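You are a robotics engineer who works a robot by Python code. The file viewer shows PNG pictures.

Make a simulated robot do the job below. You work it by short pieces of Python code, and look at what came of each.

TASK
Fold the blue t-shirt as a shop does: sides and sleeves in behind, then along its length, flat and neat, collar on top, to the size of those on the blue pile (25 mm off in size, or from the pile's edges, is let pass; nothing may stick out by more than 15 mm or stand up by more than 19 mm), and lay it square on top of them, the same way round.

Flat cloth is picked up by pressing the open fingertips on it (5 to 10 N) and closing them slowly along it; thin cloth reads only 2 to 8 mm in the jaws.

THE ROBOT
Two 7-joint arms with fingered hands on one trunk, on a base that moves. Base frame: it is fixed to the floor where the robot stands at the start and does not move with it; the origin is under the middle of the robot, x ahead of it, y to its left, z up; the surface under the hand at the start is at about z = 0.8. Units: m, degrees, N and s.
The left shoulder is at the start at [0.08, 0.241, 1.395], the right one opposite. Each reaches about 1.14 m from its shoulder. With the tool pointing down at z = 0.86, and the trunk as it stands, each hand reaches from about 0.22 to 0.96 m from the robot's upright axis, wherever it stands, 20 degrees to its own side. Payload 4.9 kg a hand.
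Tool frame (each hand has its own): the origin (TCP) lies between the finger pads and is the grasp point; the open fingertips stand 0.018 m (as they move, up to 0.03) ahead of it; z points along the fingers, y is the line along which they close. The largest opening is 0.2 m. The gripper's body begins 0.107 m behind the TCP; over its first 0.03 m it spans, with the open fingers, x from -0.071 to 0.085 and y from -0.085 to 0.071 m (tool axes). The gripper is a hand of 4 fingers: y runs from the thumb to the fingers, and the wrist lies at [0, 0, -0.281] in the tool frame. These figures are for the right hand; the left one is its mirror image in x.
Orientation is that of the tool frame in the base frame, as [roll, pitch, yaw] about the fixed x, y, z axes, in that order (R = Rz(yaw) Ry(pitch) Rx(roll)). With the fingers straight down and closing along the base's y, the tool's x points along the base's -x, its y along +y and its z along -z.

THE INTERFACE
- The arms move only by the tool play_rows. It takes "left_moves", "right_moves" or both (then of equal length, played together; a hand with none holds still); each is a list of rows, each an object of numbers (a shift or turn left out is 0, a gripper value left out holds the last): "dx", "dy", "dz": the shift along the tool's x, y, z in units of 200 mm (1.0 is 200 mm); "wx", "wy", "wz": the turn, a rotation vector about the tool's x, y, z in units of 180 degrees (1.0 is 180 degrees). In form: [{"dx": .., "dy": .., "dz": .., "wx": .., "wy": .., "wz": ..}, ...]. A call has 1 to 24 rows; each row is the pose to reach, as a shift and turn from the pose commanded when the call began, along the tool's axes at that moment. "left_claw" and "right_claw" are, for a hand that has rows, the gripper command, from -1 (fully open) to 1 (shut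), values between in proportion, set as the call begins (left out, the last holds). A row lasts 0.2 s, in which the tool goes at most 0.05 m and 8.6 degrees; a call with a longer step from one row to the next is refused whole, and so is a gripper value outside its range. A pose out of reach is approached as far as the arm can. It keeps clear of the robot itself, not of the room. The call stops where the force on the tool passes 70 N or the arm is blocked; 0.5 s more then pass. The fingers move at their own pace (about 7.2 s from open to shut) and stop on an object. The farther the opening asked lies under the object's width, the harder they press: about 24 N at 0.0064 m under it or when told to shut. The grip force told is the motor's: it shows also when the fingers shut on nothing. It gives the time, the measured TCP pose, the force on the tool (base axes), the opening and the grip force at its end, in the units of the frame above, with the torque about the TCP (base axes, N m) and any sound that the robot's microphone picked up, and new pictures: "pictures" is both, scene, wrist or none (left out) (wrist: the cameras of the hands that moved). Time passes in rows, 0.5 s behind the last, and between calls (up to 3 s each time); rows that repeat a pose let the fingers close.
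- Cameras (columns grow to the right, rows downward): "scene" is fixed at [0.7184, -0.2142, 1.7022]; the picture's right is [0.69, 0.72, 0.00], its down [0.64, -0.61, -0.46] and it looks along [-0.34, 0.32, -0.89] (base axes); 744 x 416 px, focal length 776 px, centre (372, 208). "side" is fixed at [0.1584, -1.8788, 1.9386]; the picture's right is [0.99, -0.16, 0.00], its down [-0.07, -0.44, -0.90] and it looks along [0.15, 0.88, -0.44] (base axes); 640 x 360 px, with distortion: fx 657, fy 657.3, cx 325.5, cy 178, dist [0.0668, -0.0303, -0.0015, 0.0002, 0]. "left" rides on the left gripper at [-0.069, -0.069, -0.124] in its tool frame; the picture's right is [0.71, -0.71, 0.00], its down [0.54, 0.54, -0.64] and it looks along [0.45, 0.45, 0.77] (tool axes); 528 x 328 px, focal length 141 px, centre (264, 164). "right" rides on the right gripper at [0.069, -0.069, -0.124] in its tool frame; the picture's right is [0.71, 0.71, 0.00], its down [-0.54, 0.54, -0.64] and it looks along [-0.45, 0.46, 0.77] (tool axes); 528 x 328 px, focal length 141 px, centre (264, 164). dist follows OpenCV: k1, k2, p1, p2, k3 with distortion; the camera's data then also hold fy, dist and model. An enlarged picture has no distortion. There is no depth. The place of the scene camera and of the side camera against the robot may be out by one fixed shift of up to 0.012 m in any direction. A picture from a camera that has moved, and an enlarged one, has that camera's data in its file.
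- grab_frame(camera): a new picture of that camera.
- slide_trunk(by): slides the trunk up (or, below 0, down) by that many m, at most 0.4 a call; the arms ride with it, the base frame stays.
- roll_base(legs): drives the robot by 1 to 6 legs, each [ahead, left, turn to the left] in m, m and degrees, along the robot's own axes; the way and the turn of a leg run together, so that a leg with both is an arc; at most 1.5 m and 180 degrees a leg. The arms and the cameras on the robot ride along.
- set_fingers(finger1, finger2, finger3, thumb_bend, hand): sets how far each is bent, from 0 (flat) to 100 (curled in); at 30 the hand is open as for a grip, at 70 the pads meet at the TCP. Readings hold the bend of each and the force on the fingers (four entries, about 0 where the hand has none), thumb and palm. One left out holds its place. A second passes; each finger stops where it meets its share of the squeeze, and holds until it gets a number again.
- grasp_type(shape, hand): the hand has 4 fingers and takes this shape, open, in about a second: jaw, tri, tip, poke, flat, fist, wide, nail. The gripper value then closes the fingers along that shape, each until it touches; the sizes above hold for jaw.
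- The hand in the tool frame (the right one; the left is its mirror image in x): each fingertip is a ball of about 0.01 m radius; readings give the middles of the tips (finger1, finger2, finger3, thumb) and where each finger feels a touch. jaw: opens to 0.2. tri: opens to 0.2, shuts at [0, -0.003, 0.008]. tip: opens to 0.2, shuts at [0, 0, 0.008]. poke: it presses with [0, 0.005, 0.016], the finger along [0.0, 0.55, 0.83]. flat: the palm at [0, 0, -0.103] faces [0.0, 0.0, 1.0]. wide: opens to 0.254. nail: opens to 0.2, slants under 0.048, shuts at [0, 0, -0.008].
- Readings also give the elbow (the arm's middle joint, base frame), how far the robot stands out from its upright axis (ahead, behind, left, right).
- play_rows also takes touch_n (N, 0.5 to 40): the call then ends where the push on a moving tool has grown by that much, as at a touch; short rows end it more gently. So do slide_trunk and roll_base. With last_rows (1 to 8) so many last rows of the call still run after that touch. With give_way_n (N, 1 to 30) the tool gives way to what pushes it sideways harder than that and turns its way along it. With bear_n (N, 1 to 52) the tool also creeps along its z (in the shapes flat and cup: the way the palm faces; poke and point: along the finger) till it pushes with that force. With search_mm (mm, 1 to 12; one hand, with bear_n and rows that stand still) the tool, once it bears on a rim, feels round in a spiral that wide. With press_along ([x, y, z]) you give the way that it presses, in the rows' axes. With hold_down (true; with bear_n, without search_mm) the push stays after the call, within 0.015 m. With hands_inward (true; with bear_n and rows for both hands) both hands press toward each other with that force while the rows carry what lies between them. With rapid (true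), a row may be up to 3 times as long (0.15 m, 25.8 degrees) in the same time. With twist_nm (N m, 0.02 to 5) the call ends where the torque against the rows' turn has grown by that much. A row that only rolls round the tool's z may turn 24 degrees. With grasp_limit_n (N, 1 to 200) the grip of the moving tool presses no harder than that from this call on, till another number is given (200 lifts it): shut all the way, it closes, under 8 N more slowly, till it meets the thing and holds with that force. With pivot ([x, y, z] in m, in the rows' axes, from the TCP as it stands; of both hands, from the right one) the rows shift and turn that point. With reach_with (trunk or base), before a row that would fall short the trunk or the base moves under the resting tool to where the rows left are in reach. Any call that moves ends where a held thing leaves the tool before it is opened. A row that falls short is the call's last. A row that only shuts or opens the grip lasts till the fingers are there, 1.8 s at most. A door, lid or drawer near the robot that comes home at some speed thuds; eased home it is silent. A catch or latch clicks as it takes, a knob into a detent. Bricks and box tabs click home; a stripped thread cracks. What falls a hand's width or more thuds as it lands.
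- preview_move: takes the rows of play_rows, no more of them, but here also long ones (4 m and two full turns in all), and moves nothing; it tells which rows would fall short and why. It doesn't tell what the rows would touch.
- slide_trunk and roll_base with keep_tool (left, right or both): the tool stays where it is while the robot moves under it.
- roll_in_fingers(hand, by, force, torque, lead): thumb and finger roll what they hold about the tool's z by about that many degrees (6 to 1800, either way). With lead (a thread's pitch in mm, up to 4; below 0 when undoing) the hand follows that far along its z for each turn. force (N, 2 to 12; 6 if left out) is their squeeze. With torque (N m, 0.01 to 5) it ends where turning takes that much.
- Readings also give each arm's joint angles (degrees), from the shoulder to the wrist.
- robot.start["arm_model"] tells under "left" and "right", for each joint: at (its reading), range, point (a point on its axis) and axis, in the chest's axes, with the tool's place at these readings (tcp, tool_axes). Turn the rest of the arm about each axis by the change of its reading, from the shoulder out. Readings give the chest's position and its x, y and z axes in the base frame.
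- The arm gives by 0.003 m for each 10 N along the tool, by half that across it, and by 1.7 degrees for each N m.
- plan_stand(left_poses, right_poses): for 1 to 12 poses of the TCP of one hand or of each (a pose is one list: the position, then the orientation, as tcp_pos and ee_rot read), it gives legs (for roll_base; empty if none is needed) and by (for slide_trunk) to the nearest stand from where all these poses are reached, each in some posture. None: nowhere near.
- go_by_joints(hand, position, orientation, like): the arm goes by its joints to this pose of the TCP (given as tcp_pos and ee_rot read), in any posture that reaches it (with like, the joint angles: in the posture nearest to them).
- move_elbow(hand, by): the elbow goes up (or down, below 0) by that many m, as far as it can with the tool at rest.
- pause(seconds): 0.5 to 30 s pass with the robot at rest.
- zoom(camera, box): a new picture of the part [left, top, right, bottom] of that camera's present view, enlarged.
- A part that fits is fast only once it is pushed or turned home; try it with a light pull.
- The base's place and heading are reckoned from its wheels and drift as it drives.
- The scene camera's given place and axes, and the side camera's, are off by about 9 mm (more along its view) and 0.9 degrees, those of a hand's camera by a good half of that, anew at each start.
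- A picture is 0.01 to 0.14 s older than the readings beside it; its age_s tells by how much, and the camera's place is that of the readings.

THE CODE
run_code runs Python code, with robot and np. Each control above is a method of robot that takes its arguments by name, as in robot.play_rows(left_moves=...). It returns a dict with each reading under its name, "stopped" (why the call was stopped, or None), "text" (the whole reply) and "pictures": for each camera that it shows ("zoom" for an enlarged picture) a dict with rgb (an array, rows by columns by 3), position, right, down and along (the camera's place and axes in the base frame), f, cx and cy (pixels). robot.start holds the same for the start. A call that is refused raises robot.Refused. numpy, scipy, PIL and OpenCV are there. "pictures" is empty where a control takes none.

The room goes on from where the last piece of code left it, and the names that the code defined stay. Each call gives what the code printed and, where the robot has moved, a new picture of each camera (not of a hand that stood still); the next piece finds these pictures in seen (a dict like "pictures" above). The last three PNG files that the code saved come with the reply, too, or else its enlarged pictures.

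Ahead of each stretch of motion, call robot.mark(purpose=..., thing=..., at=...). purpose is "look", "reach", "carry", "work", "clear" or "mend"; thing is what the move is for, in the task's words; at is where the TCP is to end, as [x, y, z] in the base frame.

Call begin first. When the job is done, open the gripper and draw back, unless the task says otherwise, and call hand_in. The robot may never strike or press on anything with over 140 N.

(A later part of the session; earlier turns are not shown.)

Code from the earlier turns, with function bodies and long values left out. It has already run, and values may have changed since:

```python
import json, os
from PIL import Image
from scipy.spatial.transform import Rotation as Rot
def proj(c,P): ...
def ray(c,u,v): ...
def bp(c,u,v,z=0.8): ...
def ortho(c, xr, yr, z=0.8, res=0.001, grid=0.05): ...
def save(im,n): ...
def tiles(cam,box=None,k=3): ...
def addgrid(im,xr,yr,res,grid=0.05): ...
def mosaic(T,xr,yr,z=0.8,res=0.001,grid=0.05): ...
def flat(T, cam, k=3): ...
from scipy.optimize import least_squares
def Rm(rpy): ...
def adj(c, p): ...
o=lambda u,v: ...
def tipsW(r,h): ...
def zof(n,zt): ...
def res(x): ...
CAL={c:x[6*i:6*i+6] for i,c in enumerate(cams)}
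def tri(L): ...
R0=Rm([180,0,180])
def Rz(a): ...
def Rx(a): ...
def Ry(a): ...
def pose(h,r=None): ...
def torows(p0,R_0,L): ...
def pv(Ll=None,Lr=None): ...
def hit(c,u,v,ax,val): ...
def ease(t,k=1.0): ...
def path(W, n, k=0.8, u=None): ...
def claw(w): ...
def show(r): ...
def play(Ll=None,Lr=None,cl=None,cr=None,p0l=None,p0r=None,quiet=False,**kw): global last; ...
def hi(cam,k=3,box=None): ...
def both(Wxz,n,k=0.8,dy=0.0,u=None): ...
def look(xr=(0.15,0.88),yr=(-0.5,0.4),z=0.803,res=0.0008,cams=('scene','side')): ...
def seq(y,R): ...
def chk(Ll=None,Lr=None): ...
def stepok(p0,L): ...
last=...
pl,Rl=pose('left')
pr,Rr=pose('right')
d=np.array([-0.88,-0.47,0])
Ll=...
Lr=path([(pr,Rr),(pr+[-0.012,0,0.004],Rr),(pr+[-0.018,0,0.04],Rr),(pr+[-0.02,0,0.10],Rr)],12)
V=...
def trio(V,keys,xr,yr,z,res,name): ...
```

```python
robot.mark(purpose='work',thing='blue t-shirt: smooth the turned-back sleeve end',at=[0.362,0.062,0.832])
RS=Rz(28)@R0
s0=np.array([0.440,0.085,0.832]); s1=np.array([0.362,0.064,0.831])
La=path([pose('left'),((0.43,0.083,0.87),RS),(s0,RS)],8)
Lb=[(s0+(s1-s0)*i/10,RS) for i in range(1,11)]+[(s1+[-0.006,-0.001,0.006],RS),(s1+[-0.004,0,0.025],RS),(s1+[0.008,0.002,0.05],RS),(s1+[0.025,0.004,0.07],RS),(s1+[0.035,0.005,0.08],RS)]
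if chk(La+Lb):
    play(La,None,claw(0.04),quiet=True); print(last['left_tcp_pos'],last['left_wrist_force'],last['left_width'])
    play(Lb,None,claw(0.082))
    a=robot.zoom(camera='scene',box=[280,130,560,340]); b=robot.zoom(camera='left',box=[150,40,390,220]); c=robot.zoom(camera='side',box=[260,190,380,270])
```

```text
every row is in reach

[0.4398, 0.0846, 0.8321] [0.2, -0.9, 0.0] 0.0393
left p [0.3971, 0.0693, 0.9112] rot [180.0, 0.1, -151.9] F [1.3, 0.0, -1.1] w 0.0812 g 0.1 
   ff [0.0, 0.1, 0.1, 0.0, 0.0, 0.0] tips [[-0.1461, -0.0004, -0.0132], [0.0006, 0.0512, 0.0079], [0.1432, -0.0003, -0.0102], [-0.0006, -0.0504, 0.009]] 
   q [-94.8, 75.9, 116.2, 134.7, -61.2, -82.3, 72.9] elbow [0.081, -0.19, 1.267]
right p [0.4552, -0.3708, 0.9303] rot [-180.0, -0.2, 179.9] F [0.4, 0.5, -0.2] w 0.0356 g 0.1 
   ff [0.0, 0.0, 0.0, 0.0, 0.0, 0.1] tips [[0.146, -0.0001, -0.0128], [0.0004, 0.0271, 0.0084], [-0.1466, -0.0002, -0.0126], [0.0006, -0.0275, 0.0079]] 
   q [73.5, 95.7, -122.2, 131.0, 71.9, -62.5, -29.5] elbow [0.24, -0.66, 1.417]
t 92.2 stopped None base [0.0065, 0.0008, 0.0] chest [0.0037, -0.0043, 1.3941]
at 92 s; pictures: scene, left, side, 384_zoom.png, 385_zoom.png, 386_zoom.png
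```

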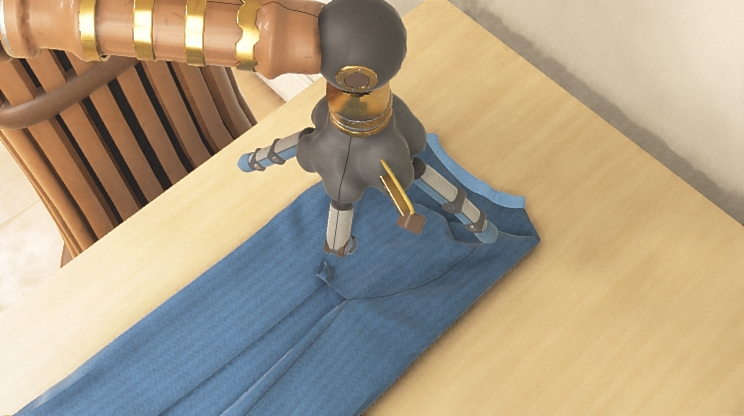

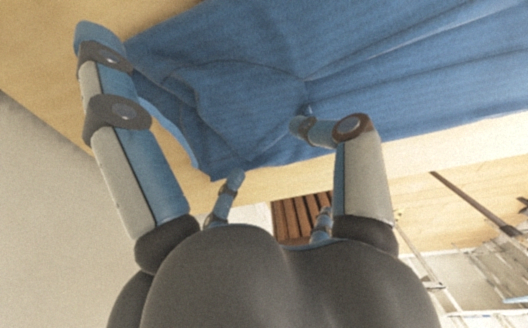

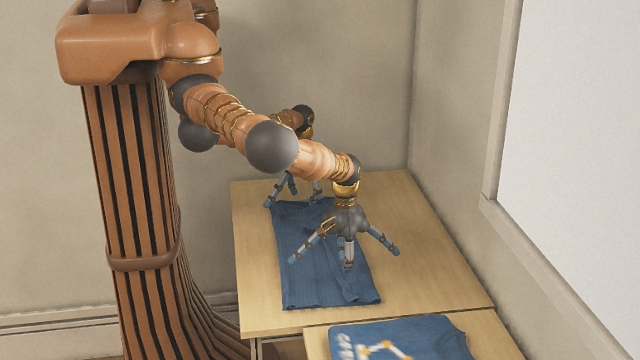

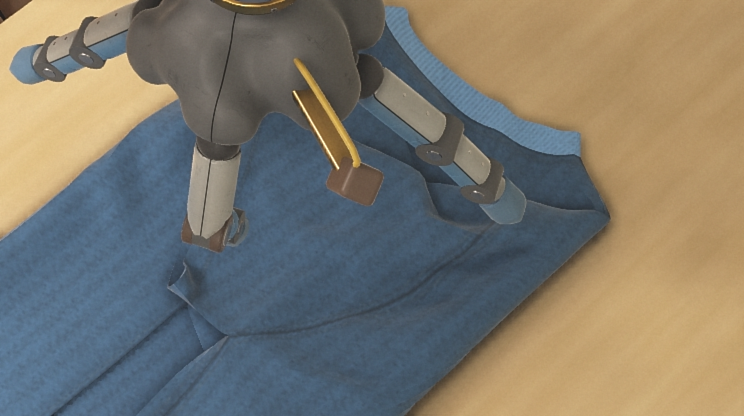

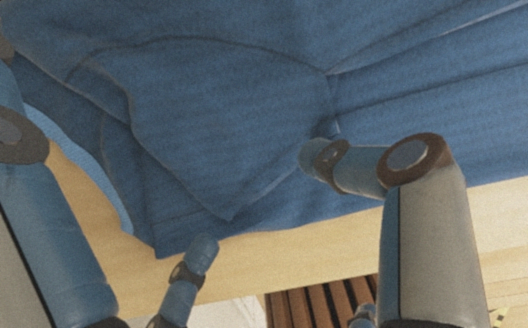

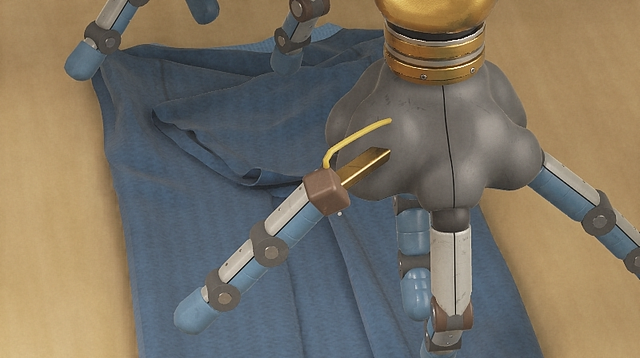

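```python
AM=robot.start['arm_model']
def fk(h,q,chest=(np.zeros(3),np.eye(3))):
    m=AM[h]; R=np.eye(3); t=np.zeros(3); pts=[]
    for i in range(7):
        p=np.array(m['point'][i]); a=np.array(m['axis'][i]); a=a/np.linalg.norm(a)
        pts.append(R@p+t)
        Ri=Rot.from_rotvec(a*np.radians(q[i]-m['at'][i])).as_matrix()
        t=t+R@(p-Ri@p); R=R@Ri
    tcp=R@np.array(m['tcp'])+t; A=np.array(m['tool_axes']).T; Rt=R@A
    c,C=chest
    return c+C@tcp,C@Rt,[c+C@p for p in pts]
ch=(np.array(last['chest position']),np.array(last['chest axes']).T)
for h in('left','right'):
    p,R,pts=fk(h,last[h+'_joint angles'],ch); print(h,np.round(p,4),last[h+'_tcp_pos'],np.round(Rot.from_matrix(R).as_euler('xyz',degrees=True),1),np.round(pts[3],3))
def ik(h,p,R,q0,chest,w=0.002):
    lo,hi_=np.array(AM[h]['range']).T; q0=np.clip(np.array(q0,float),lo+.1,hi_-.1)
    def f(q):
        pp,RR_,_=fk(h,q,chest); return np.r_[(pp-p)*100,Rot.from_matrix(R.T@RR_).as_rotvec()*30,(q-q0)*w]
    s=least_squares(f,q0,bounds=(lo,hi_)); return s.x,np.linalg.norm(s.fun[:3])/100
def segd(a,b,c,d):
    s=np.linspace(0,1,15); P=a+np.outer(s,b-a); Q=c+np.outer(s,d-c); return np.min(np.linalg.norm(P[:,None]-Q[None],axis=2))
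def armgap(ql,qr,chest):
    pl,Rl,L=fk('left',ql,chest); pr,Rr,Q=fk('right',qr,chest)
    SL=[(L[1],L[3],.07),(L[3],L[5],.06),(L[5],pl-0.13*Rl[:,2],.06)]; SR=[(Q[1],Q[3],.07),(Q[3],Q[5],.06),(Q[5],pr-0.13*Rr[:,2],.06)]
    return min(segd(a,b,c,d)-r-s for a,b,r in SL for c,d,s in SR),L[3],Q[3]
def chestat(x,y,hd,z=1.394): return (np.array([x,y-0.004,z]),Rz(hd))
psi=-14
RLh=Rz(180+psi)@R0; RRh=Rz(psi)@R0
seq3=[(-0.38,0.83,0),(-0.45,1.12,0),(-0.3,1.05,0),(-0.12,0.85,0),(-0.05,0.85,0),(-0.40,0.83,0),(-0.40,1.2,0)]
for base in [(-0.15,-0.15,0,1.394),(-0.15,-0.25,0,1.394),(-0.15,-0.25,-15,1.394),(-0.15,-0.25,0,1.5),(-0.15,-0.35,0,1.45)]:
    c=chestat(*base); ql=[20,80,-100,80,80,-80,-50]; qr=[70,85,-110,130,70,-80,-30]; print(base)
    for y,z,_ in seq3:
        ql,e1=ik('left',np.array([0.531,y,z]),RLh,ql,c); qr,e2=ik('right',np.array([0.303,y,z]),RRh,qr,c)
        g,el,er=armgap(ql,qr,c); print('  ',y,z,np.round(ql),np.round(qr),'err %.3f %.3f gap %.3f'%(e1,e2,g),np.round(el,2),np.round(er,2))
```

```text
left [0.3932 0.0718 0.9129] [0.3971, 0.0693, 0.9112] [-179.8    0.2 -151.9] [ 0.079 -0.19   1.268]
right [ 0.4515 -0.3687  0.9331] [0.4552, -0.3708, 0.9303] [-1.798e+02  1.000e-01  1.799e+02] [ 0.239 -0.66   1.417]
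(-0.15, -0.15, 0, 1.394)
   -0.38 0.83 [-13.  71. -97.  48.  80. -72. -40.] [  65.   67. -121.  125.   54.  -80.   -7.] err 0.000 0.000 gap 0.078 [ 0.33 -0.05  1.24] [ 0.13 -0.74  1.2 ]
   -0.45 1.12 [-17.  90. -89.  51.  89. -91. -36.] [ 73.  87. -88. 139.  90. -94. -11.] err 0.000 0.000 gap 0.082 [ 0.34 -0.08  1.39] [ 0.09 -0.81  1.37]
   -0.3 1.05 [  4.  85. -92.  77.  86. -87. -31.] [ 51.  80. -96. 137.  79. -94.  10.] err 0.000 0.000 gap 0.091 [0.37 0.08 1.36] [ 0.23 -0.71  1.31]
   -0.12 0.85 [  23.   74. -106.   84.   75.  -73.  -38.] [  26.   63. -108.  115.   58.  -86.   18.] err 0.000 0.000 gap 0.081 [0.33 0.22 1.26] [ 0.29 -0.53  1.18]
   -0.05 0.85 [  31.   75. -108.   88.   75.  -72.  -42.] [  16.   62. -104.  108.   59.  -87.   20.] err 0.000 0.000 gap 0.074 [0.31 0.28 1.27] [ 0.31 -0.46  1.18]
   -0.4 0.83 [-17.  71. -98.  43.  83. -71. -41.] [  61.   78. -127.  125.   58.  -69.   -2.] err 0.000 0.000 gap 0.075 [ 0.32 -0.07  1.25] [ 0.17 -0.75  1.28]
   -0.4 1.2 [-10.  96. -88.  60.  94. -95. -33.] [ 67. 101. -82. 138. 104. -87.  -5.] err 0.000 0.000 gap 0.087 [ 0.36 -0.03  1.44] [ 0.13 -0.78  1.49]
(-0.15, -0.25, 0, 1.394)
   -0.38 0.83 [   3.   71. -101.   66.   76.  -73.  -36.] [  52.   62. -117.  123.   52.  -85.    3.] err 0.000 0.000 gap 0.084 [ 0.35 -0.03  1.24] [ 0.19 -0.77  1.17]
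   -0.45 1.12 [ -2.  89. -89.  71.  89. -91. -31.] [  58.   81.  -85.  139.   88. -100.    4.] err 0.000 0.000 gap 0.090 [ 0.37 -0.07  1.39] [ 0.19 -0.84  1.33]
   -0.3 1.05 [ 17.  85. -93.  88.  85. -87. -32.] [ 36.  76. -92. 132.  78. -98.  19.] err 0.000 0.000 gap 0.088 [0.36 0.08 1.35] [ 0.3  -0.71  1.28]
   -0.12 0.85 [  34.   74. -108.   89.   74.  -73.  -44.] [  12.   62. -102.  105.   60.  -86.   21.] err 0.000 0.000 gap 0.070 [0.3  0.2  1.26] [ 0.32 -0.53  1.18]
   -0.05 0.85 [  41.   76. -109.   91.   75.  -72.  -49.] [  1.  62. -98.  96.  62. -85.  21.] err 0.000 0.000 gap 0.059 [0.27 0.24 1.27] [ 0.32 -0.46  1.18]
   -0.4 0.83 [  -0.   71. -101.   64.   78.  -72.  -36.] [  47.   75. -124.  123.   58.  -72.   10.] err 0.000 0.000 gap 0.084 [ 0.35 -0.05  1.25] [ 0.24 -0.78  1.26]
   -0.4 1.2 [  4.  95. -86.  77.  95. -95. -31.] [ 51.  99. -81. 136. 103. -90.  10.] err 0.000 0.000 gap 0.090 [ 0.37 -0.02  1.44] [ 0.23 -0.81  1.47]
(-0.15, -0.25, -15, 1.394)
   -0.38 0.83 [  25.   71. -104.   82.   72.  -74.  -27.] [  32.   62. -111.  114.   57.  -84.   -2.] err 0.000 0.000 gap 0.097 [ 0.4  -0.01  1.24] [ 0.15 -0.76  1.18]
   -0.45 1.12 [ 19.  89. -89.  86.  89. -92. -22.] [  38.   81.  -84.  129.   87. -100.   -1.] err 0.000 0.000 gap 0.102 [ 0.43 -0.05  1.39] [ 0.16 -0.83  1.33]
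   -0.3 1.05 [ 38.  85. -94. 101.  85. -87. -25.] [ 19.  76. -90. 122.  78. -97.  12.] err 0.000 0.000 gap 0.099 [0.41 0.1  1.35] [ 0.25 -0.71  1.29]
   -0.12 0.85 [  56.   76. -112.  101.   71.  -72.  -39.] [ -6.  64. -99.  95.  63. -84.  13.] err 0.000 0.000 gap 0.081 [0.33 0.22 1.27] [ 0.26 -0.53  1.19]
   -0.05 0.85 [  63.   78. -114.  102.   72.  -70.  -45.] [-16.  64. -95.  86.  65. -83.  13.] err 0.000 0.000 gap 0.070 [0.3  0.26 1.28] [ 0.26 -0.46  1.2 ]
   -0.4 0.83 [  22.   71. -105.   80.   74.  -73.  -26.] [  30.   73. -118.  114.   62.  -74.    2.] err 0.000 0.000 gap 0.098 [ 0.41 -0.03  1.24] [ 0.18 -0.77  1.25]
   -0.4 1.2 [ 25.  95. -85.  91.  96. -95. -22.] [ 32.  96. -82. 126. 100. -93.   4.] err 0.000 0.000 gap 0.101 [0.43 0.   1.44] [ 0.19 -0.8   1.45]
(-0.15, -0.25, 0, 1.5)
   -0.38 0.83 [  -3.   63. -102.   52.   75.  -65.  -43.] [  54.   54. -123.  111.   44.  -78.   -3.] err 0.000 0.000 gap 0.076 [ 0.32 -0.07  1.29] [ 0.16 -0.75  1.22]
   -0.45 1.12 [ -3.  83. -93.  69.  84. -85. -32.] [ 60.  73. -99. 137.  73. -96.   1.] err 0.000 0.000 gap 0.089 [ 0.37 -0.07  1.44] [ 0.17 -0.84  1.37]
   -0.3 1.05 [ 16.  79. -99.  84.  80. -80. -34.] [  39.   65. -102.  127.   63.  -96.   14.] err 0.000 0.000 gap 0.087 [0.36 0.07 1.41] [ 0.26 -0.71  1.31]
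   -0.12 0.85 [  31.   68. -113.   79.   71.  -65.  -47.] [  12.   52. -104.   94.   51.  -81.   14.] err 0.000 0.000 gap 0.068 [0.3  0.17 1.32] [ 0.27 -0.52  1.22]
   -0.05 0.85 [  38.   69. -115.   80.   72.  -64.  -52.] [  0.  52. -98.  85.  53. -80.  15.] err 0.000 0.000 gap 0.059 [0.27 0.21 1.33] [ 0.28 -0.45  1.23]
   -0.4 0.83 [  -7.   65. -104.   48.   79.  -64.  -43.] [  46.   67. -130.  112.   51.  -66.    7.] err 0.000 0.000 gap 0.075 [ 0.32 -0.1   1.3 ] [ 0.23 -0.76  1.3 ]
   -0.4 1.2 [  4.  90. -93.  78.  91. -87. -31.] [ 50.  93. -95. 138.  89. -84.  11.] err 0.000 0.000 gap 0.091 [ 0.37 -0.02  1.5 ] [ 0.24 -0.81  1.52]
(-0.15, -0.35, 0, 1.45)
   -0.38 0.83 [  14.   67. -105.   72.   72.  -70.  -40.] [  39.   54. -114.  112.   48.  -85.    7.] err 0.000 0.000 gap 0.080 [ 0.33 -0.05  1.27] [ 0.22 -0.78  1.18]
   -0.45 1.12 [ 11.  86. -92.  83.  86. -88. -31.] [  43.   72.  -89.  135.   78. -103.   14.] err 0.000 0.000 gap 0.090 [ 0.37 -0.07  1.42] [ 0.26 -0.85  1.32]
   -0.3 1.05 [ 28.  82. -98.  94.  82. -83. -37.] [ 23.  67. -93. 122.  69. -99.  22.] err 0.000 0.000 gap 0.081 [0.33 0.06 1.38] [ 0.32 -0.71  1.28]
   -0.12 0.85 [  43.   72. -112.   86.   72.  -68.  -54.] [ -4.  58. -97.  86.  58. -82.  18.] err 0.000 0.000 gap 0.053 [0.26 0.15 1.3 ] [ 0.3  -0.53  1.21]
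   -0.05 0.85 [  49.   73. -113.   86.   73.  -67.  -60.] [-15.  59. -92.  75.  61. -80.  17.] err 0.000 0.000 gap 0.040 [0.23 0.18 1.3 ] [ 0.28 -0.45  1.22]
   -0.4 0.83 [  11.   68. -106.   70.   73.  -69.  -39.] [  33.   68. -123.  113.   55.  -72.   16.] err 0.000 0.000 gap 0.081 [ 0.33 -0.07  1.27] [ 0.28 -0.79  1.26]
   -0.4 1.2 [ 17.  92. -89.  89.  92. -92. -32.] [ 35.  92. -87. 132.  94. -91.  21.] err 0.000 0.000 gap 0.089 [ 0.36 -0.02  1.47] [ 0.31 -0.81  1.47]
at 92 s; pictures: none, as the robot has not moved
```

```python
c=chestat(-0.15,-0.25,-10)
qa=np.array(last['left_joint angles']); qr=np.array(last['right_joint angles'])
for tgt in [(0.531,-0.38,0.93),(0.55,-0.2,0.98)]:
    qb,e=ik('left',np.array(tgt),RLh,[20,80,-100,80,80,-80,-30],c); print(tgt,np.round(qb),e)
    for s in np.linspace(0,1,11):
        q=qa+(qb-qa)*s; p,R,pts=fk('left',q,c); print('  %.1f'%s,np.round(p,2),'z',np.round(R[:,2],2),'elbow',np.round(pts[3],2),'wrist',np.round(pts[5],2),'gap %.2f'%armgap(q,qr,c)[0])
print(robot.plan_stand(left_poses=[[0.531,-0.38,0.83,180,0,psi],[0.531,-0.12,0.85,180,0,psi]],right_poses=[[0.303,-0.38,0.83,180,0,180+psi],[0.303,-0.12,0.85,180,0,180+psi]])['text'])
```

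```text
(0.531, -0.38, 0.93) [  19.   78. -100.   85.   79.  -79.  -27.] 5.72676117346789e-07
  0.0 [ 0.25 -0.25  0.91] z [ 0.01 -0.01 -1.  ] elbow [-0.11 -0.45  1.27] wrist [ 0.25 -0.25  1.19] gap -0.00
  0.1 [ 0.47 -0.32  1.08] z [ 0.47 -0.26 -0.84] elbow [-0.02 -0.46  1.28] wrist [ 0.34 -0.25  1.31] gap 0.01
  0.2 [ 0.61 -0.35  1.32] z [ 0.79 -0.4  -0.47] elbow [ 0.07 -0.45  1.3 ] wrist [ 0.39 -0.24  1.45] gap 0.07
  0.3 [ 0.63 -0.36  1.57] z [ 0.88 -0.48 -0.05] elbow [ 0.14 -0.43  1.32] wrist [ 0.38 -0.23  1.59] gap 0.14
  0.4 [ 0.56 -0.42  1.76] z [ 0.76 -0.6   0.24] elbow [ 0.21 -0.4   1.33] wrist [ 0.35 -0.25  1.69] gap 0.19
  0.5 [ 0.46 -0.52  1.83] z [ 0.58 -0.76  0.3 ] elbow [ 0.27 -0.35  1.34] wrist [ 0.3  -0.31  1.75] gap 0.23
  0.6 [ 0.4  -0.64  1.77] z [ 0.43 -0.9   0.1 ] elbow [ 0.32 -0.3   1.34] wrist [ 0.28 -0.39  1.74] gap 0.29
  0.7 [ 0.4  -0.72  1.6 ] z [ 0.36 -0.9  -0.25] elbow [ 0.36 -0.23  1.33] wrist [ 0.3  -0.47  1.67] gap 0.32
  0.8 [ 0.45 -0.71  1.37] z [ 0.33 -0.71 -0.63] elbow [ 0.39 -0.16  1.32] wrist [ 0.36 -0.51  1.54] gap 0.18
  0.9 [ 0.51 -0.59  1.13] z [ 0.22 -0.36 -0.9 ] elbow [ 0.4  -0.08  1.31] wrist [ 0.45 -0.49  1.38] gap 0.17
  1.0 [ 0.53 -0.38  0.93] z [ 0.  0. -1.] elbow [0.4  0.01 1.3 ] wrist [ 0.53 -0.38  1.21] gap 0.31
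(0.55, -0.2, 0.98) [  41.   83. -101.   99.   82.  -81.  -35.] 2.2017603394412534e-06
  0.0 [ 0.25 -0.25  0.91] z [ 0.01 -0.01 -1.  ] elbow [-0.11 -0.45  1.27] wrist [ 0.25 -0.25  1.19] gap -0.00
  0.1 [ 0.48 -0.3   1.08] z [ 0.49 -0.25 -0.84] elbow [-0.   -0.46  1.29] wrist [ 0.34 -0.23  1.32] gap 0.02
  0.2 [ 0.62 -0.28  1.34] z [ 0.84 -0.32 -0.44] elbow [ 0.1  -0.45  1.31] wrist [ 0.39 -0.19  1.46] gap 0.10
  0.3 [ 0.64 -0.25  1.6 ] z [ 0.94 -0.34  0.02] elbow [ 0.19 -0.41  1.33] wrist [ 0.38 -0.16  1.59] gap 0.17
  0.4 [ 0.57 -0.28  1.8 ] z [ 0.83 -0.43  0.35] elbow [ 0.26 -0.36  1.34] wrist [ 0.34 -0.16  1.7 ] gap 0.23
  0.5 [ 0.48 -0.38  1.88] z [ 0.65 -0.62  0.44] elbow [ 0.33 -0.29  1.36] wrist [ 0.3  -0.2   1.76] gap 0.29
  0.6 [ 0.43 -0.5   1.83] z [ 0.55 -0.8   0.25] elbow [ 0.37 -0.21  1.36] wrist [ 0.28 -0.28  1.76] gap 0.33
  0.7 [ 0.46 -0.59  1.66] z [ 0.52 -0.84 -0.14] elbow [ 0.4  -0.13  1.36] wrist [ 0.31 -0.35  1.7 ] gap 0.34
  0.8 [ 0.53 -0.56  1.42] z [ 0.5  -0.66 -0.56] elbow [ 0.41 -0.03  1.35] wrist [ 0.39 -0.38  1.58] gap 0.31
  0.9 [ 0.58 -0.42  1.18] z [ 0.34 -0.32 -0.88] elbow [0.4  0.07 1.34] wrist [ 0.49 -0.33  1.43] gap 0.33
  1.0 [ 0.55 -0.2   0.98] z [ 0.  0. -1.] elbow [0.37 0.17 1.33] wrist [ 0.55 -0.2   1.26] gap 0.34
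legs: [[0.075, -0.075, 0.0], [0.0, 0.0, -15.0]]
by: 0.0
at 92 s; pictures: scene, side
```

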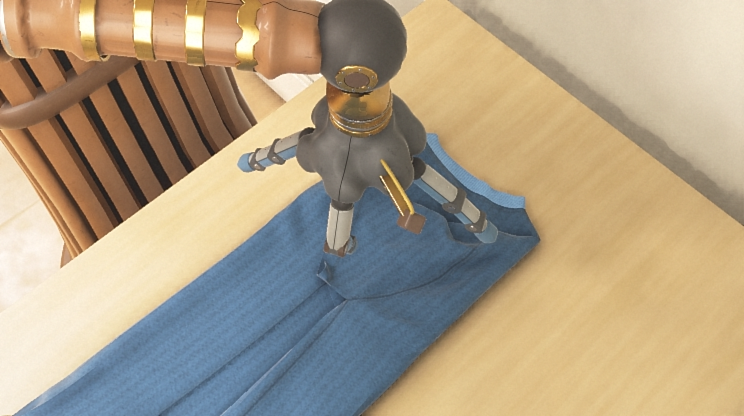

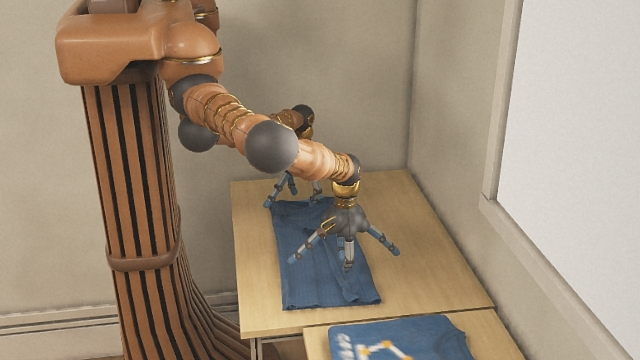

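```python
fs=sorted(f for f in os.listdir('pics') if 'zoom' not in f); print(fs)
for f in fs:
    if 'right' in f:
        im=Image.open('pics/'+f); print(f,str(im.info)[:260])
```

```text
['000_left.json', '000_left.png', '000_right.json', '000_right.png', '000_scene.json', '000_scene.png', '000_side.json', '000_side.png', '001_left.json', '001_left.png', '001_right.json', '001_right.png', '001_scene.json', '001_scene.png', '001_side.json', '001_side.png', '066_left.json', '066_left.png', '066_right.json', '066_right.png', '066_scene.json', '066_scene.png', '066_side.json', '066_side.png', '072_left.json', '072_left.png', '072_right.json', '072_right.png', '072_scene.json', '072_scene.png', '072_side.json', '072_side.png', '096_left.json', '096_left.png', '096_right.json', '096_right.png', '096_scene.json', '096_scene.png', '096_side.json', '096_side.png', '098_left.json', '098_left.png', '098_right.json', '098_right.png', '098_scene.json', '098_scene.png', '098_side.json', '098_side.png', '103_left.json', '103_left.png', '103_right.json', '103_right.png', '103_scene.json', '103_scene.png', '103_side.json', '103_side.png', '106_left.json', '106_left.png', '106_right.json', '106_right.png', '106_scene.json', '106_scene.png', '106_side.json', '106_side.png', '122_left.json', '122_left.png', '122_right.json', '122_right.png', '122_scene.json', '122_scene.png', '122_side.json', '122_side.png', '128_left.json', '128_left.png', '128_right.json', '128_right.png', '128_scene.json', '128_scene.png', '128_side.json', '128_side.png', '131_left.json', '131_left.png', '131_right.json', '131_right.png', '131_scene.json', '131_scene.png', '131_side.json', '131_side.png', '142_left.json', '142_left.png', '142_right.json', '142_right.png', '142_scene.json', '142_scene.png', '142_side.json',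 '142_side.png', '175_left.json', '175_left.png', '175_right.json', '175_right.png', '175_scene.json', '175_scene.png', '175_side.json', '175_side.png', '209_left.json', '209_left.png', '209_right.json', '209_right.png', '209_scene.json', '209_scene.png', '209_side.json', '209_side.png', '215_left.json', '215_left.png', '215_right.json', '215_right.png', '215_scene.json', '215_scene.png', '215_side.json', '215_side.png', '219_left.json', '219_left.png', '219_right.json', '219_right.png', '219_scene.json', '219_scene.png', '219_side.json', '219_side.png', '264_left.json', '264_left.png', '264_right.json', '264_right.png', '264_scene.json', '264_scene.png', '264_side.json', '264_side.png', '270_left.json', '270_left.png', '270_right.json', '270_right.png', '270_scene.json', '270_scene.png', '270_side.json', '270_side.png', '303_left.json', '303_left.png', '303_right.json', '303_right.png', '303_scene.json', '303_scene.png', '303_side.json', '303_side.png', '337_left.json', '337_left.png', '337_right.json', '337_right.png', '337_scene.json', '337_scene.png', '337_side.json', '337_side.png', '345_left.json', '345_left.png', '345_right.json', '345_right.png', '345_scene.json', '345_scene.png', '345_side.json', '345_side.png', '351_left.json', '351_left.png', '351_right.json', '351_right.png', '351_scene.json', '351_scene.png', '351_side.json', '351_side.png', '387_left.json', '387_left.png', '387_right.json', '387_right.png', '387_scene.json', '387_scene.png', '387_side.json', '387_side.png', '389_left.json', '389_left.png', '389_right.json', '389_right.png', '389_scene.json', '389_scene.png', '389_side.json', '389_side.png']
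Traceback (most recent call last):
  File "code41", line 5, in <module>
    im=Image.open('pics/'+f); print(f,str(im.info)[:260])
PIL.UnidentifiedImageError: cannot identify image file 'pics/000_right.json'
at 92 s; pictures: none, as the robot has not moved
```

```python
def load(n,cam):
    d=json.load(open('pics/%s_%s.json'%(n,cam))); d={k:(np.array(v) if isinstance(v,list) else v) for k,v in d.items()}
    d['rgb']=np.array(Image.open('pics/%s_%s.png'%(n,cam)).convert('RGB')); return d
d=load('142','right'); print({k:v for k,v in d.items() if k!='rgb'})
save(ortho(adj(d,CAL['right']),(-1.0,0.5),(-1.6,0.0),z=0.02,res=0.002,grid=0.1),'a.png')
```

```text
{'position': array([ 0.1995, -0.3318,  0.9637]), 'right': array([ 0.7075,  0.7067, -0.0041]), 'down': array([ 0.5445, -0.5412,  0.6408]), 'along': array([ 0.4506, -0.4556, -0.7677]), 'f': 141.0, 'cx': 264.0, 'cy': 164.0, 'age_s': 0.025}
at 92 s; pictures: a.png
```

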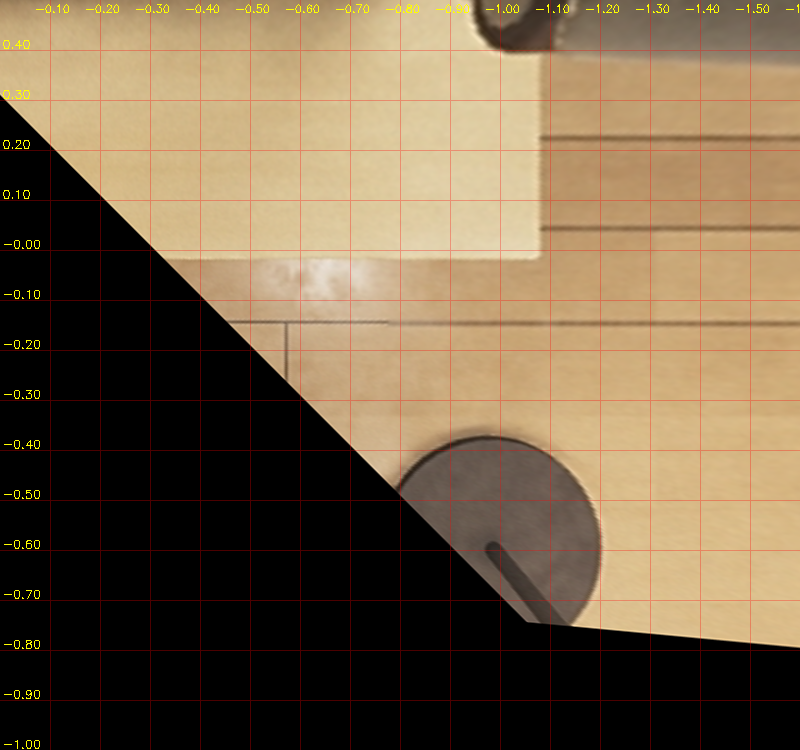

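```python
c=chestat(-0.18,-0.38,-12); ql=[30,80,-100,80,80,-80,-30]; qr=[30,85,-110,110,70,-80,0]
S=[((0.531,y,z),RLh,(0.303,y,z),RRh) for y,z in [(-0.38,0.83),(-0.48,1.12),(-0.3,1.05),(-0.12,0.85),(-0.05,0.85),(-0.40,0.83),(-0.40,1.2)]]
S+=[((x,-0.54,z),Ry(a)@Rz(90)@RLh,(x,-0.765,z),Ry(a)@Rz(90)@RRh) for x,z,a in [(0.76,1.2,-25),(0.55,1.02,-25),(0.39,0.87,-25)]]
okk=True
for a,A,b,B in S:
    ql,e1=ik('left',np.array(a),A,ql,c); qr,e2=ik('right',np.array(b),B,qr,c)
    g,el,er=armgap(ql,qr,c); print(a,np.round(ql),np.round(qr),'err %.3f %.3f gap %.3f'%(e1,e2,g),np.round(el,2),np.round(er,2)); okk&=(e1<.002 and e2<.002 and g>0.03)
if okk:
    robot.mark(purpose='reach',thing='blue t-shirt: hem corners, for the fold along its length',at=[0.531,-0.38,0.83])
    last=robot.roll_base(legs=[[-0.15,-0.12,0],[-0.009,-0.263,-12]]); show(last)
```

```text
(0.531, -0.38, 0.83) [  35.   73. -108.   86.   73.  -72.  -36.] [  13.   70. -111.  104.   65.  -75.   10.] err 0.000 0.000 gap 0.085 [ 0.35 -0.03  1.25] [ 0.24 -0.77  1.23]
(0.531, -0.48, 1.12) [ 26.  91. -91.  90.  92. -89. -29.] [ 28.  89. -89. 123.  90. -91.   7.] err 0.000 0.000 gap 0.094 [ 0.39 -0.09  1.41] [ 0.21 -0.89  1.39]
(0.531, -0.3, 1.05) [ 47.  88. -96. 102.  87. -84. -37.] [  4.  84. -94. 109.  83. -88.  17.] err 0.000 0.000 gap 0.081 [0.33 0.06 1.37] [ 0.28 -0.71  1.35]
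(0.531, -0.12, 0.85) [  62.   78. -112.   95.   75.  -70.  -54.] [ -22.   71. -100.   74.   74.  -76.   12.] err 0.000 0.000 gap 0.049 [0.25 0.15 1.28] [ 0.25 -0.52  1.24]
(0.531, -0.05, 0.85) [  67.   79. -113.   93.   77.  -68.  -62.] [-33.  71. -96.  60.  77. -75.   8.] err 0.000 0.000 gap 0.033 [0.22 0.18 1.29] [ 0.22 -0.44  1.25]
(0.531, -0.4, 0.83) [  32.   72. -107.   84.   74.  -72.  -35.] [  13.   76. -116.  105.   68.  -69.   12.] err 0.000 0.000 gap 0.086 [ 0.35 -0.05  1.25] [ 0.25 -0.78  1.27]
(0.531, -0.4, 1.2) [ 36.  96. -86.  95.  97. -94. -32.] [ 17. 100. -85. 117. 101. -90.  12.] err 0.000 0.000 gap 0.089 [ 0.37 -0.02  1.45] [ 0.25 -0.81  1.47]
(0.76, -0.54, 1.2) [ 11.  94. -90.  57.  72. -80.  45.] [  22.   95.  -92.   51.   88.  -68. -147.] err 0.000 0.000 gap 0.105 [ 0.39 -0.21  1.43] [ 0.24 -0.85  1.44]
(0.55, -0.54, 1.02) [ 21.  83. -99.  98.  57. -83.  79.] [  49.   85. -101.  100.   65.  -62. -119.] err 0.000 0.000 gap 0.105 [ 0.39 -0.13  1.33] [ 0.1  -1.    1.35]
(0.39, -0.54, 0.87) [  19.   70. -111.  109.   40.  -86.   98.] [  64.   73. -117.  117.   41.  -59. -109.] err 0.000 0.000 gap 0.105 [ 0.36 -0.15  1.23] [-0.02 -1.03  1.25]
left p [0.2124, -0.4001, 0.9115] rot [179.9, 0.2, -164.2] F [0.8, -0.7, 1.7] w 0.0812 g 0.1 
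   ff [0.0, 0.0, 0.1, 0.0, 0.1, 0.0] tips [[-0.1461, -0.0004, -0.0132], [0.0006, 0.0512, 0.0079], [0.1432, -0.0003, -0.0102], [-0.0006, -0.0504, 0.009]] 
   q [-96.4, 72.7, 114.9, 134.6, -60.0, -85.5, 74.7] elbow [-0.16, -0.576, 1.245]
right p [0.1758, -0.8427, 0.9299] rot [-180.0, -0.2, 167.6] F [1.4, 0.2, -0.3] w 0.0356 g 0.0 
   ff [0.0, 0.0, 0.0, 0.1, 0.1, 0.1] tips [[0.146, -0.0001, -0.0128], [0.0004, 0.0271, 0.0084], [-0.1466, -0.0002, -0.0126], [0.0006, -0.0275, 0.0079]] 
   q [73.5, 95.6, -122.3, 130.9, 71.9, -62.4, -29.6] elbow [-0.095, -1.079, 1.417]
t 96.7 stopped None base [-0.192, -0.3824, -12.2] chest [-0.1878, -0.3886, 1.3949]
at 97 s; pictures: scene, right, left, side
```

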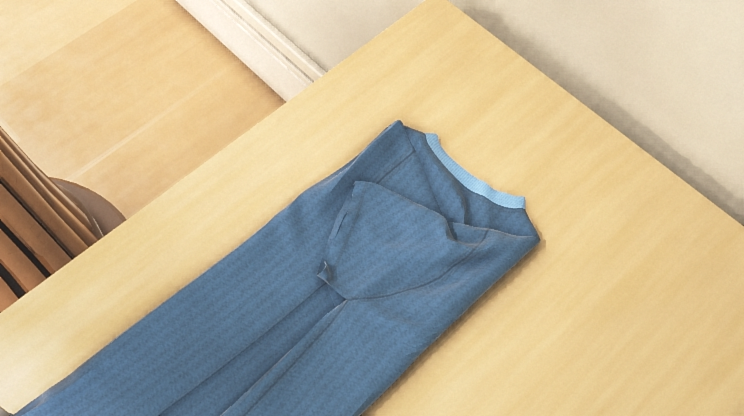

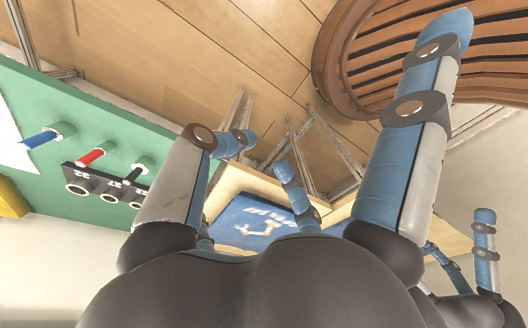

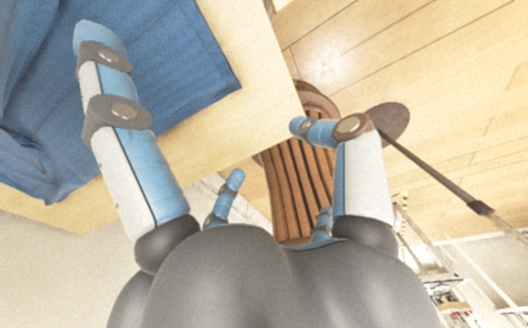

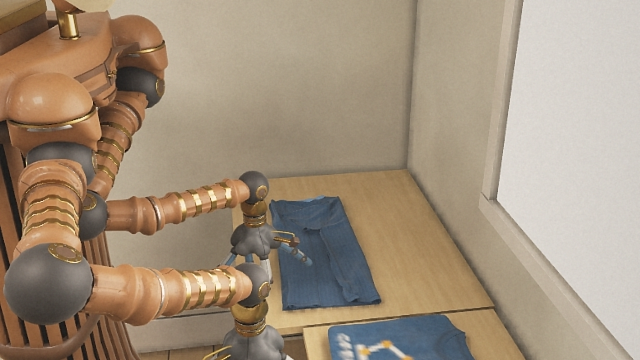

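```python
V=dict(scene=hi('scene',2),side=hi('side',5,[255,190,400,325]),left=hi('left',3,[0,0,360,240]))
trio(V,['scene','side'],(0.14,0.62),(-0.5,0.32),0.803,0.0007,'a.png')
save(ortho(V['left'],(0.1,0.62),(-0.52,0.1),z=0.80,res=0.0007),'b.png')
```

```text
at 97 s; pictures: a.png, b.png
```

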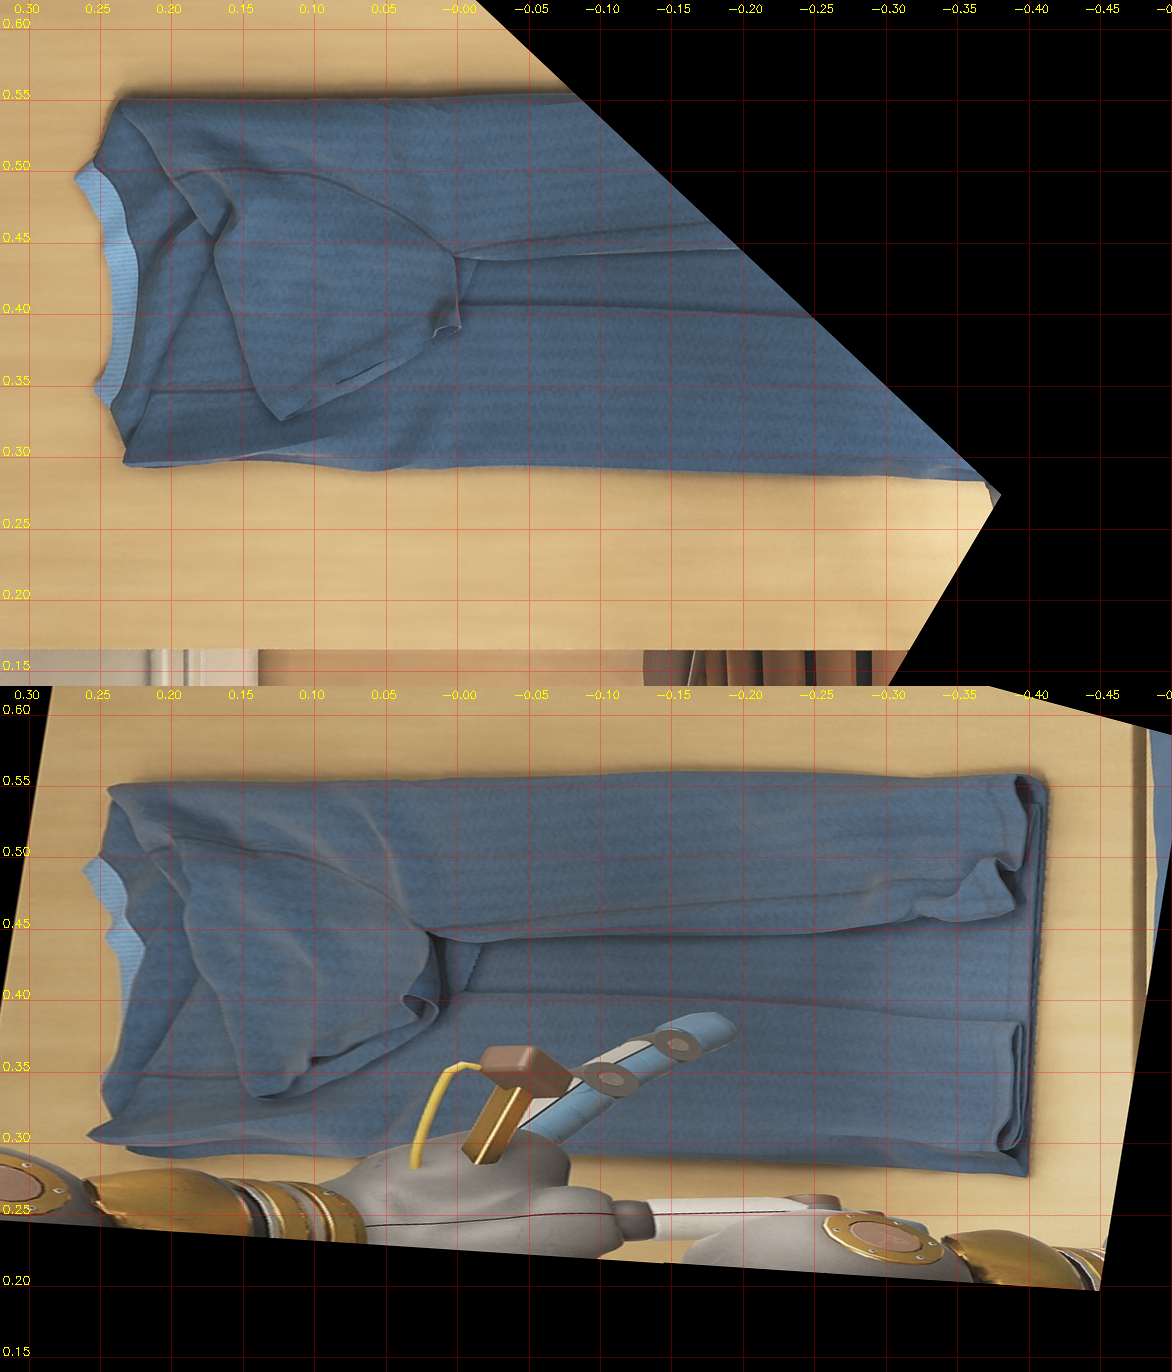

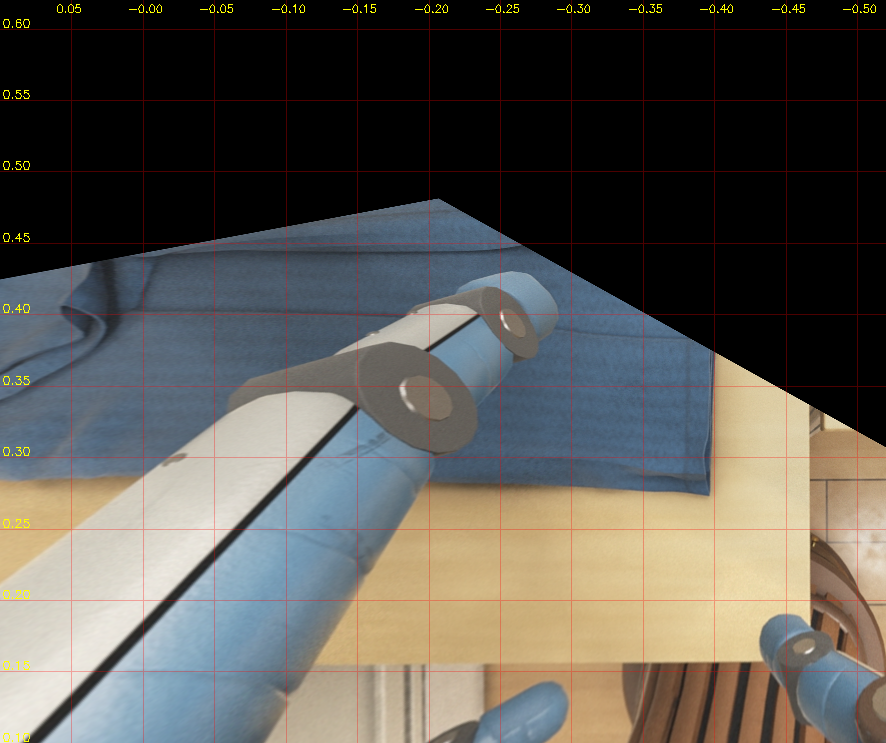

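```python
psi=-15; RLh=Rz(180+psi)@R0; RRh=Rz(psi)@R0
def rpy(R): return [float(v) for v in Rot.from_matrix(R).as_euler('xyz',degrees=True)]
ch=(np.array(last['chest position']),np.array(last['chest axes']).T)
tgt=np.array([0.545,-0.375,0.93])
qb,e=ik('left',tgt,RLh,[33,78,-103,88,78,-78,-34],ch); print(np.round(qb),e)
try:
    last=robot.go_by_joints(hand='left',position=[float(v) for v in tgt],orientation=rpy(RLh),like=[float(v) for v in qb]); show(last)
except robot.Refused as ex: print('refused',ex)
```

```text
[  37.   79. -102.   90.   79.  -78.  -38.] 3.029692623581722e-07
left p [0.5454, -0.3746, 0.9299] rot [-179.9, 0.1, -15.0] F [1.3, -1.0, 0.9] w 0.0812 g 0.1 
   ff [0.0, 0.1, 0.1, 0.1, 0.1, 0.1] tips [[-0.1468, 0.0003, -0.0141], [0.0006, 0.0512, 0.0079], [0.1432, -0.0003, -0.0102], [-0.0006, -0.0504, 0.009]] 
   q [37.3, 79.9, -102.5, 91.0, 79.2, -77.9, -36.8] elbow [0.354, -0.015, 1.308]
right p [0.1763, -0.8421, 0.9302] rot [-180.0, -0.2, 167.7] F [1.1, 1.1, 0.1] w 0.0356 g 0.1 
   ff [0.1, 0.0, 0.0, 0.0, 0.0, 0.1] tips [[0.146, -0.0001, -0.0128], [0.0004, 0.0271, 0.0084], [-0.1466, -0.0002, -0.0126], [0.0006, -0.0275, 0.0079]] 
   q [73.9, 95.7, -122.4, 131.1, 71.8, -62.2, -29.9] elbow [-0.098, -1.079, 1.417]
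t 110.6 stopped None base [-0.192, -0.3824, -12.1] chest [-0.1845, -0.3855, 1.395]
at 111 s; pictures: scene, left, side
```

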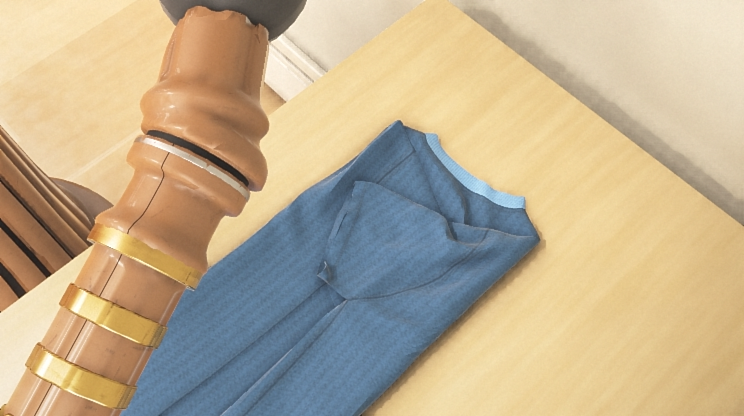

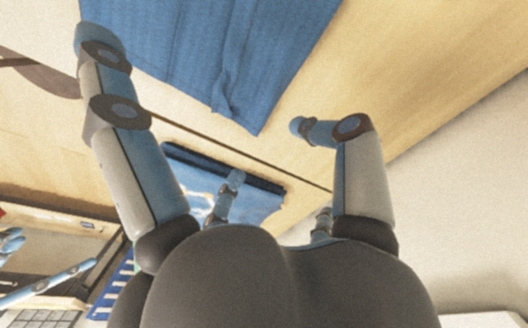

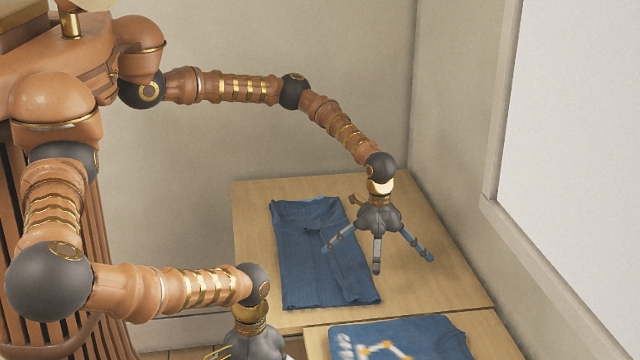

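```python
V['left']=hi('left',3,[100,0,360,200])
Ll=path([pose('left'),((0.530,-0.379,0.865),RLh)],16); Lr=path([pose('right'),((0.26,-0.52,0.915),RRh),((0.303,-0.368,0.865),RRh)],16)
print(stepok(pose('right'),Lr))
if chk(Ll,Lr):
    play(Ll,Lr,claw(0.026),claw(0.026))
    V['right']=hi('right',3,[170,0,430,220])
    trio(V,['left','right'],(0.24,0.62),(-0.5,-0.2),0.805,0.0005,'a.png')
```

```text
(np.float64(0.0430132375094581), np.float64(0.3531348277537446))
every row is in reach

left p [0.53, -0.3797, 0.8647] rot [-180.0, 0.1, -15.0] F [1.6, -0.5, 0.1] w 0.0264 g 0.1 
   ff [0.1, 0.1, 0.0, 0.0, 0.1, 0.0] tips [[-0.1449, -0.0003, -0.0129], [0.0004, 0.0212, 0.0078], [0.1454, 0.0, -0.0129], [0.0007, -0.0225, 0.0079]] 
   q [36.3, 75.5, -106.2, 89.3, 74.9, -74.2, -35.6] elbow [0.348, -0.025, 1.272]
right p [0.3036, -0.3689, 0.8647] rot [180.0, 0.1, 164.7] F [1.1, 0.0, -0.7] w 0.0261 g 0.0 
   ff [0.2, 0.0, 0.0, 0.0, 0.0, 0.0] tips [[0.146, -0.0001, -0.0128], [-0.0004, 0.0218, 0.0081], [-0.1466, -0.0002, -0.0126], [0.0009, -0.023, 0.0085]] 
   q [11.2, 72.6, -108.3, 105.7, 67.4, -78.0, 12.8] elbow [0.241, -0.767, 1.249]
t 115.0 stopped None base [-0.192, -0.3824, -12.1] chest [-0.1828, -0.3832, 1.395]
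at 115 s; pictures: scene, right, left, side, a.png
```

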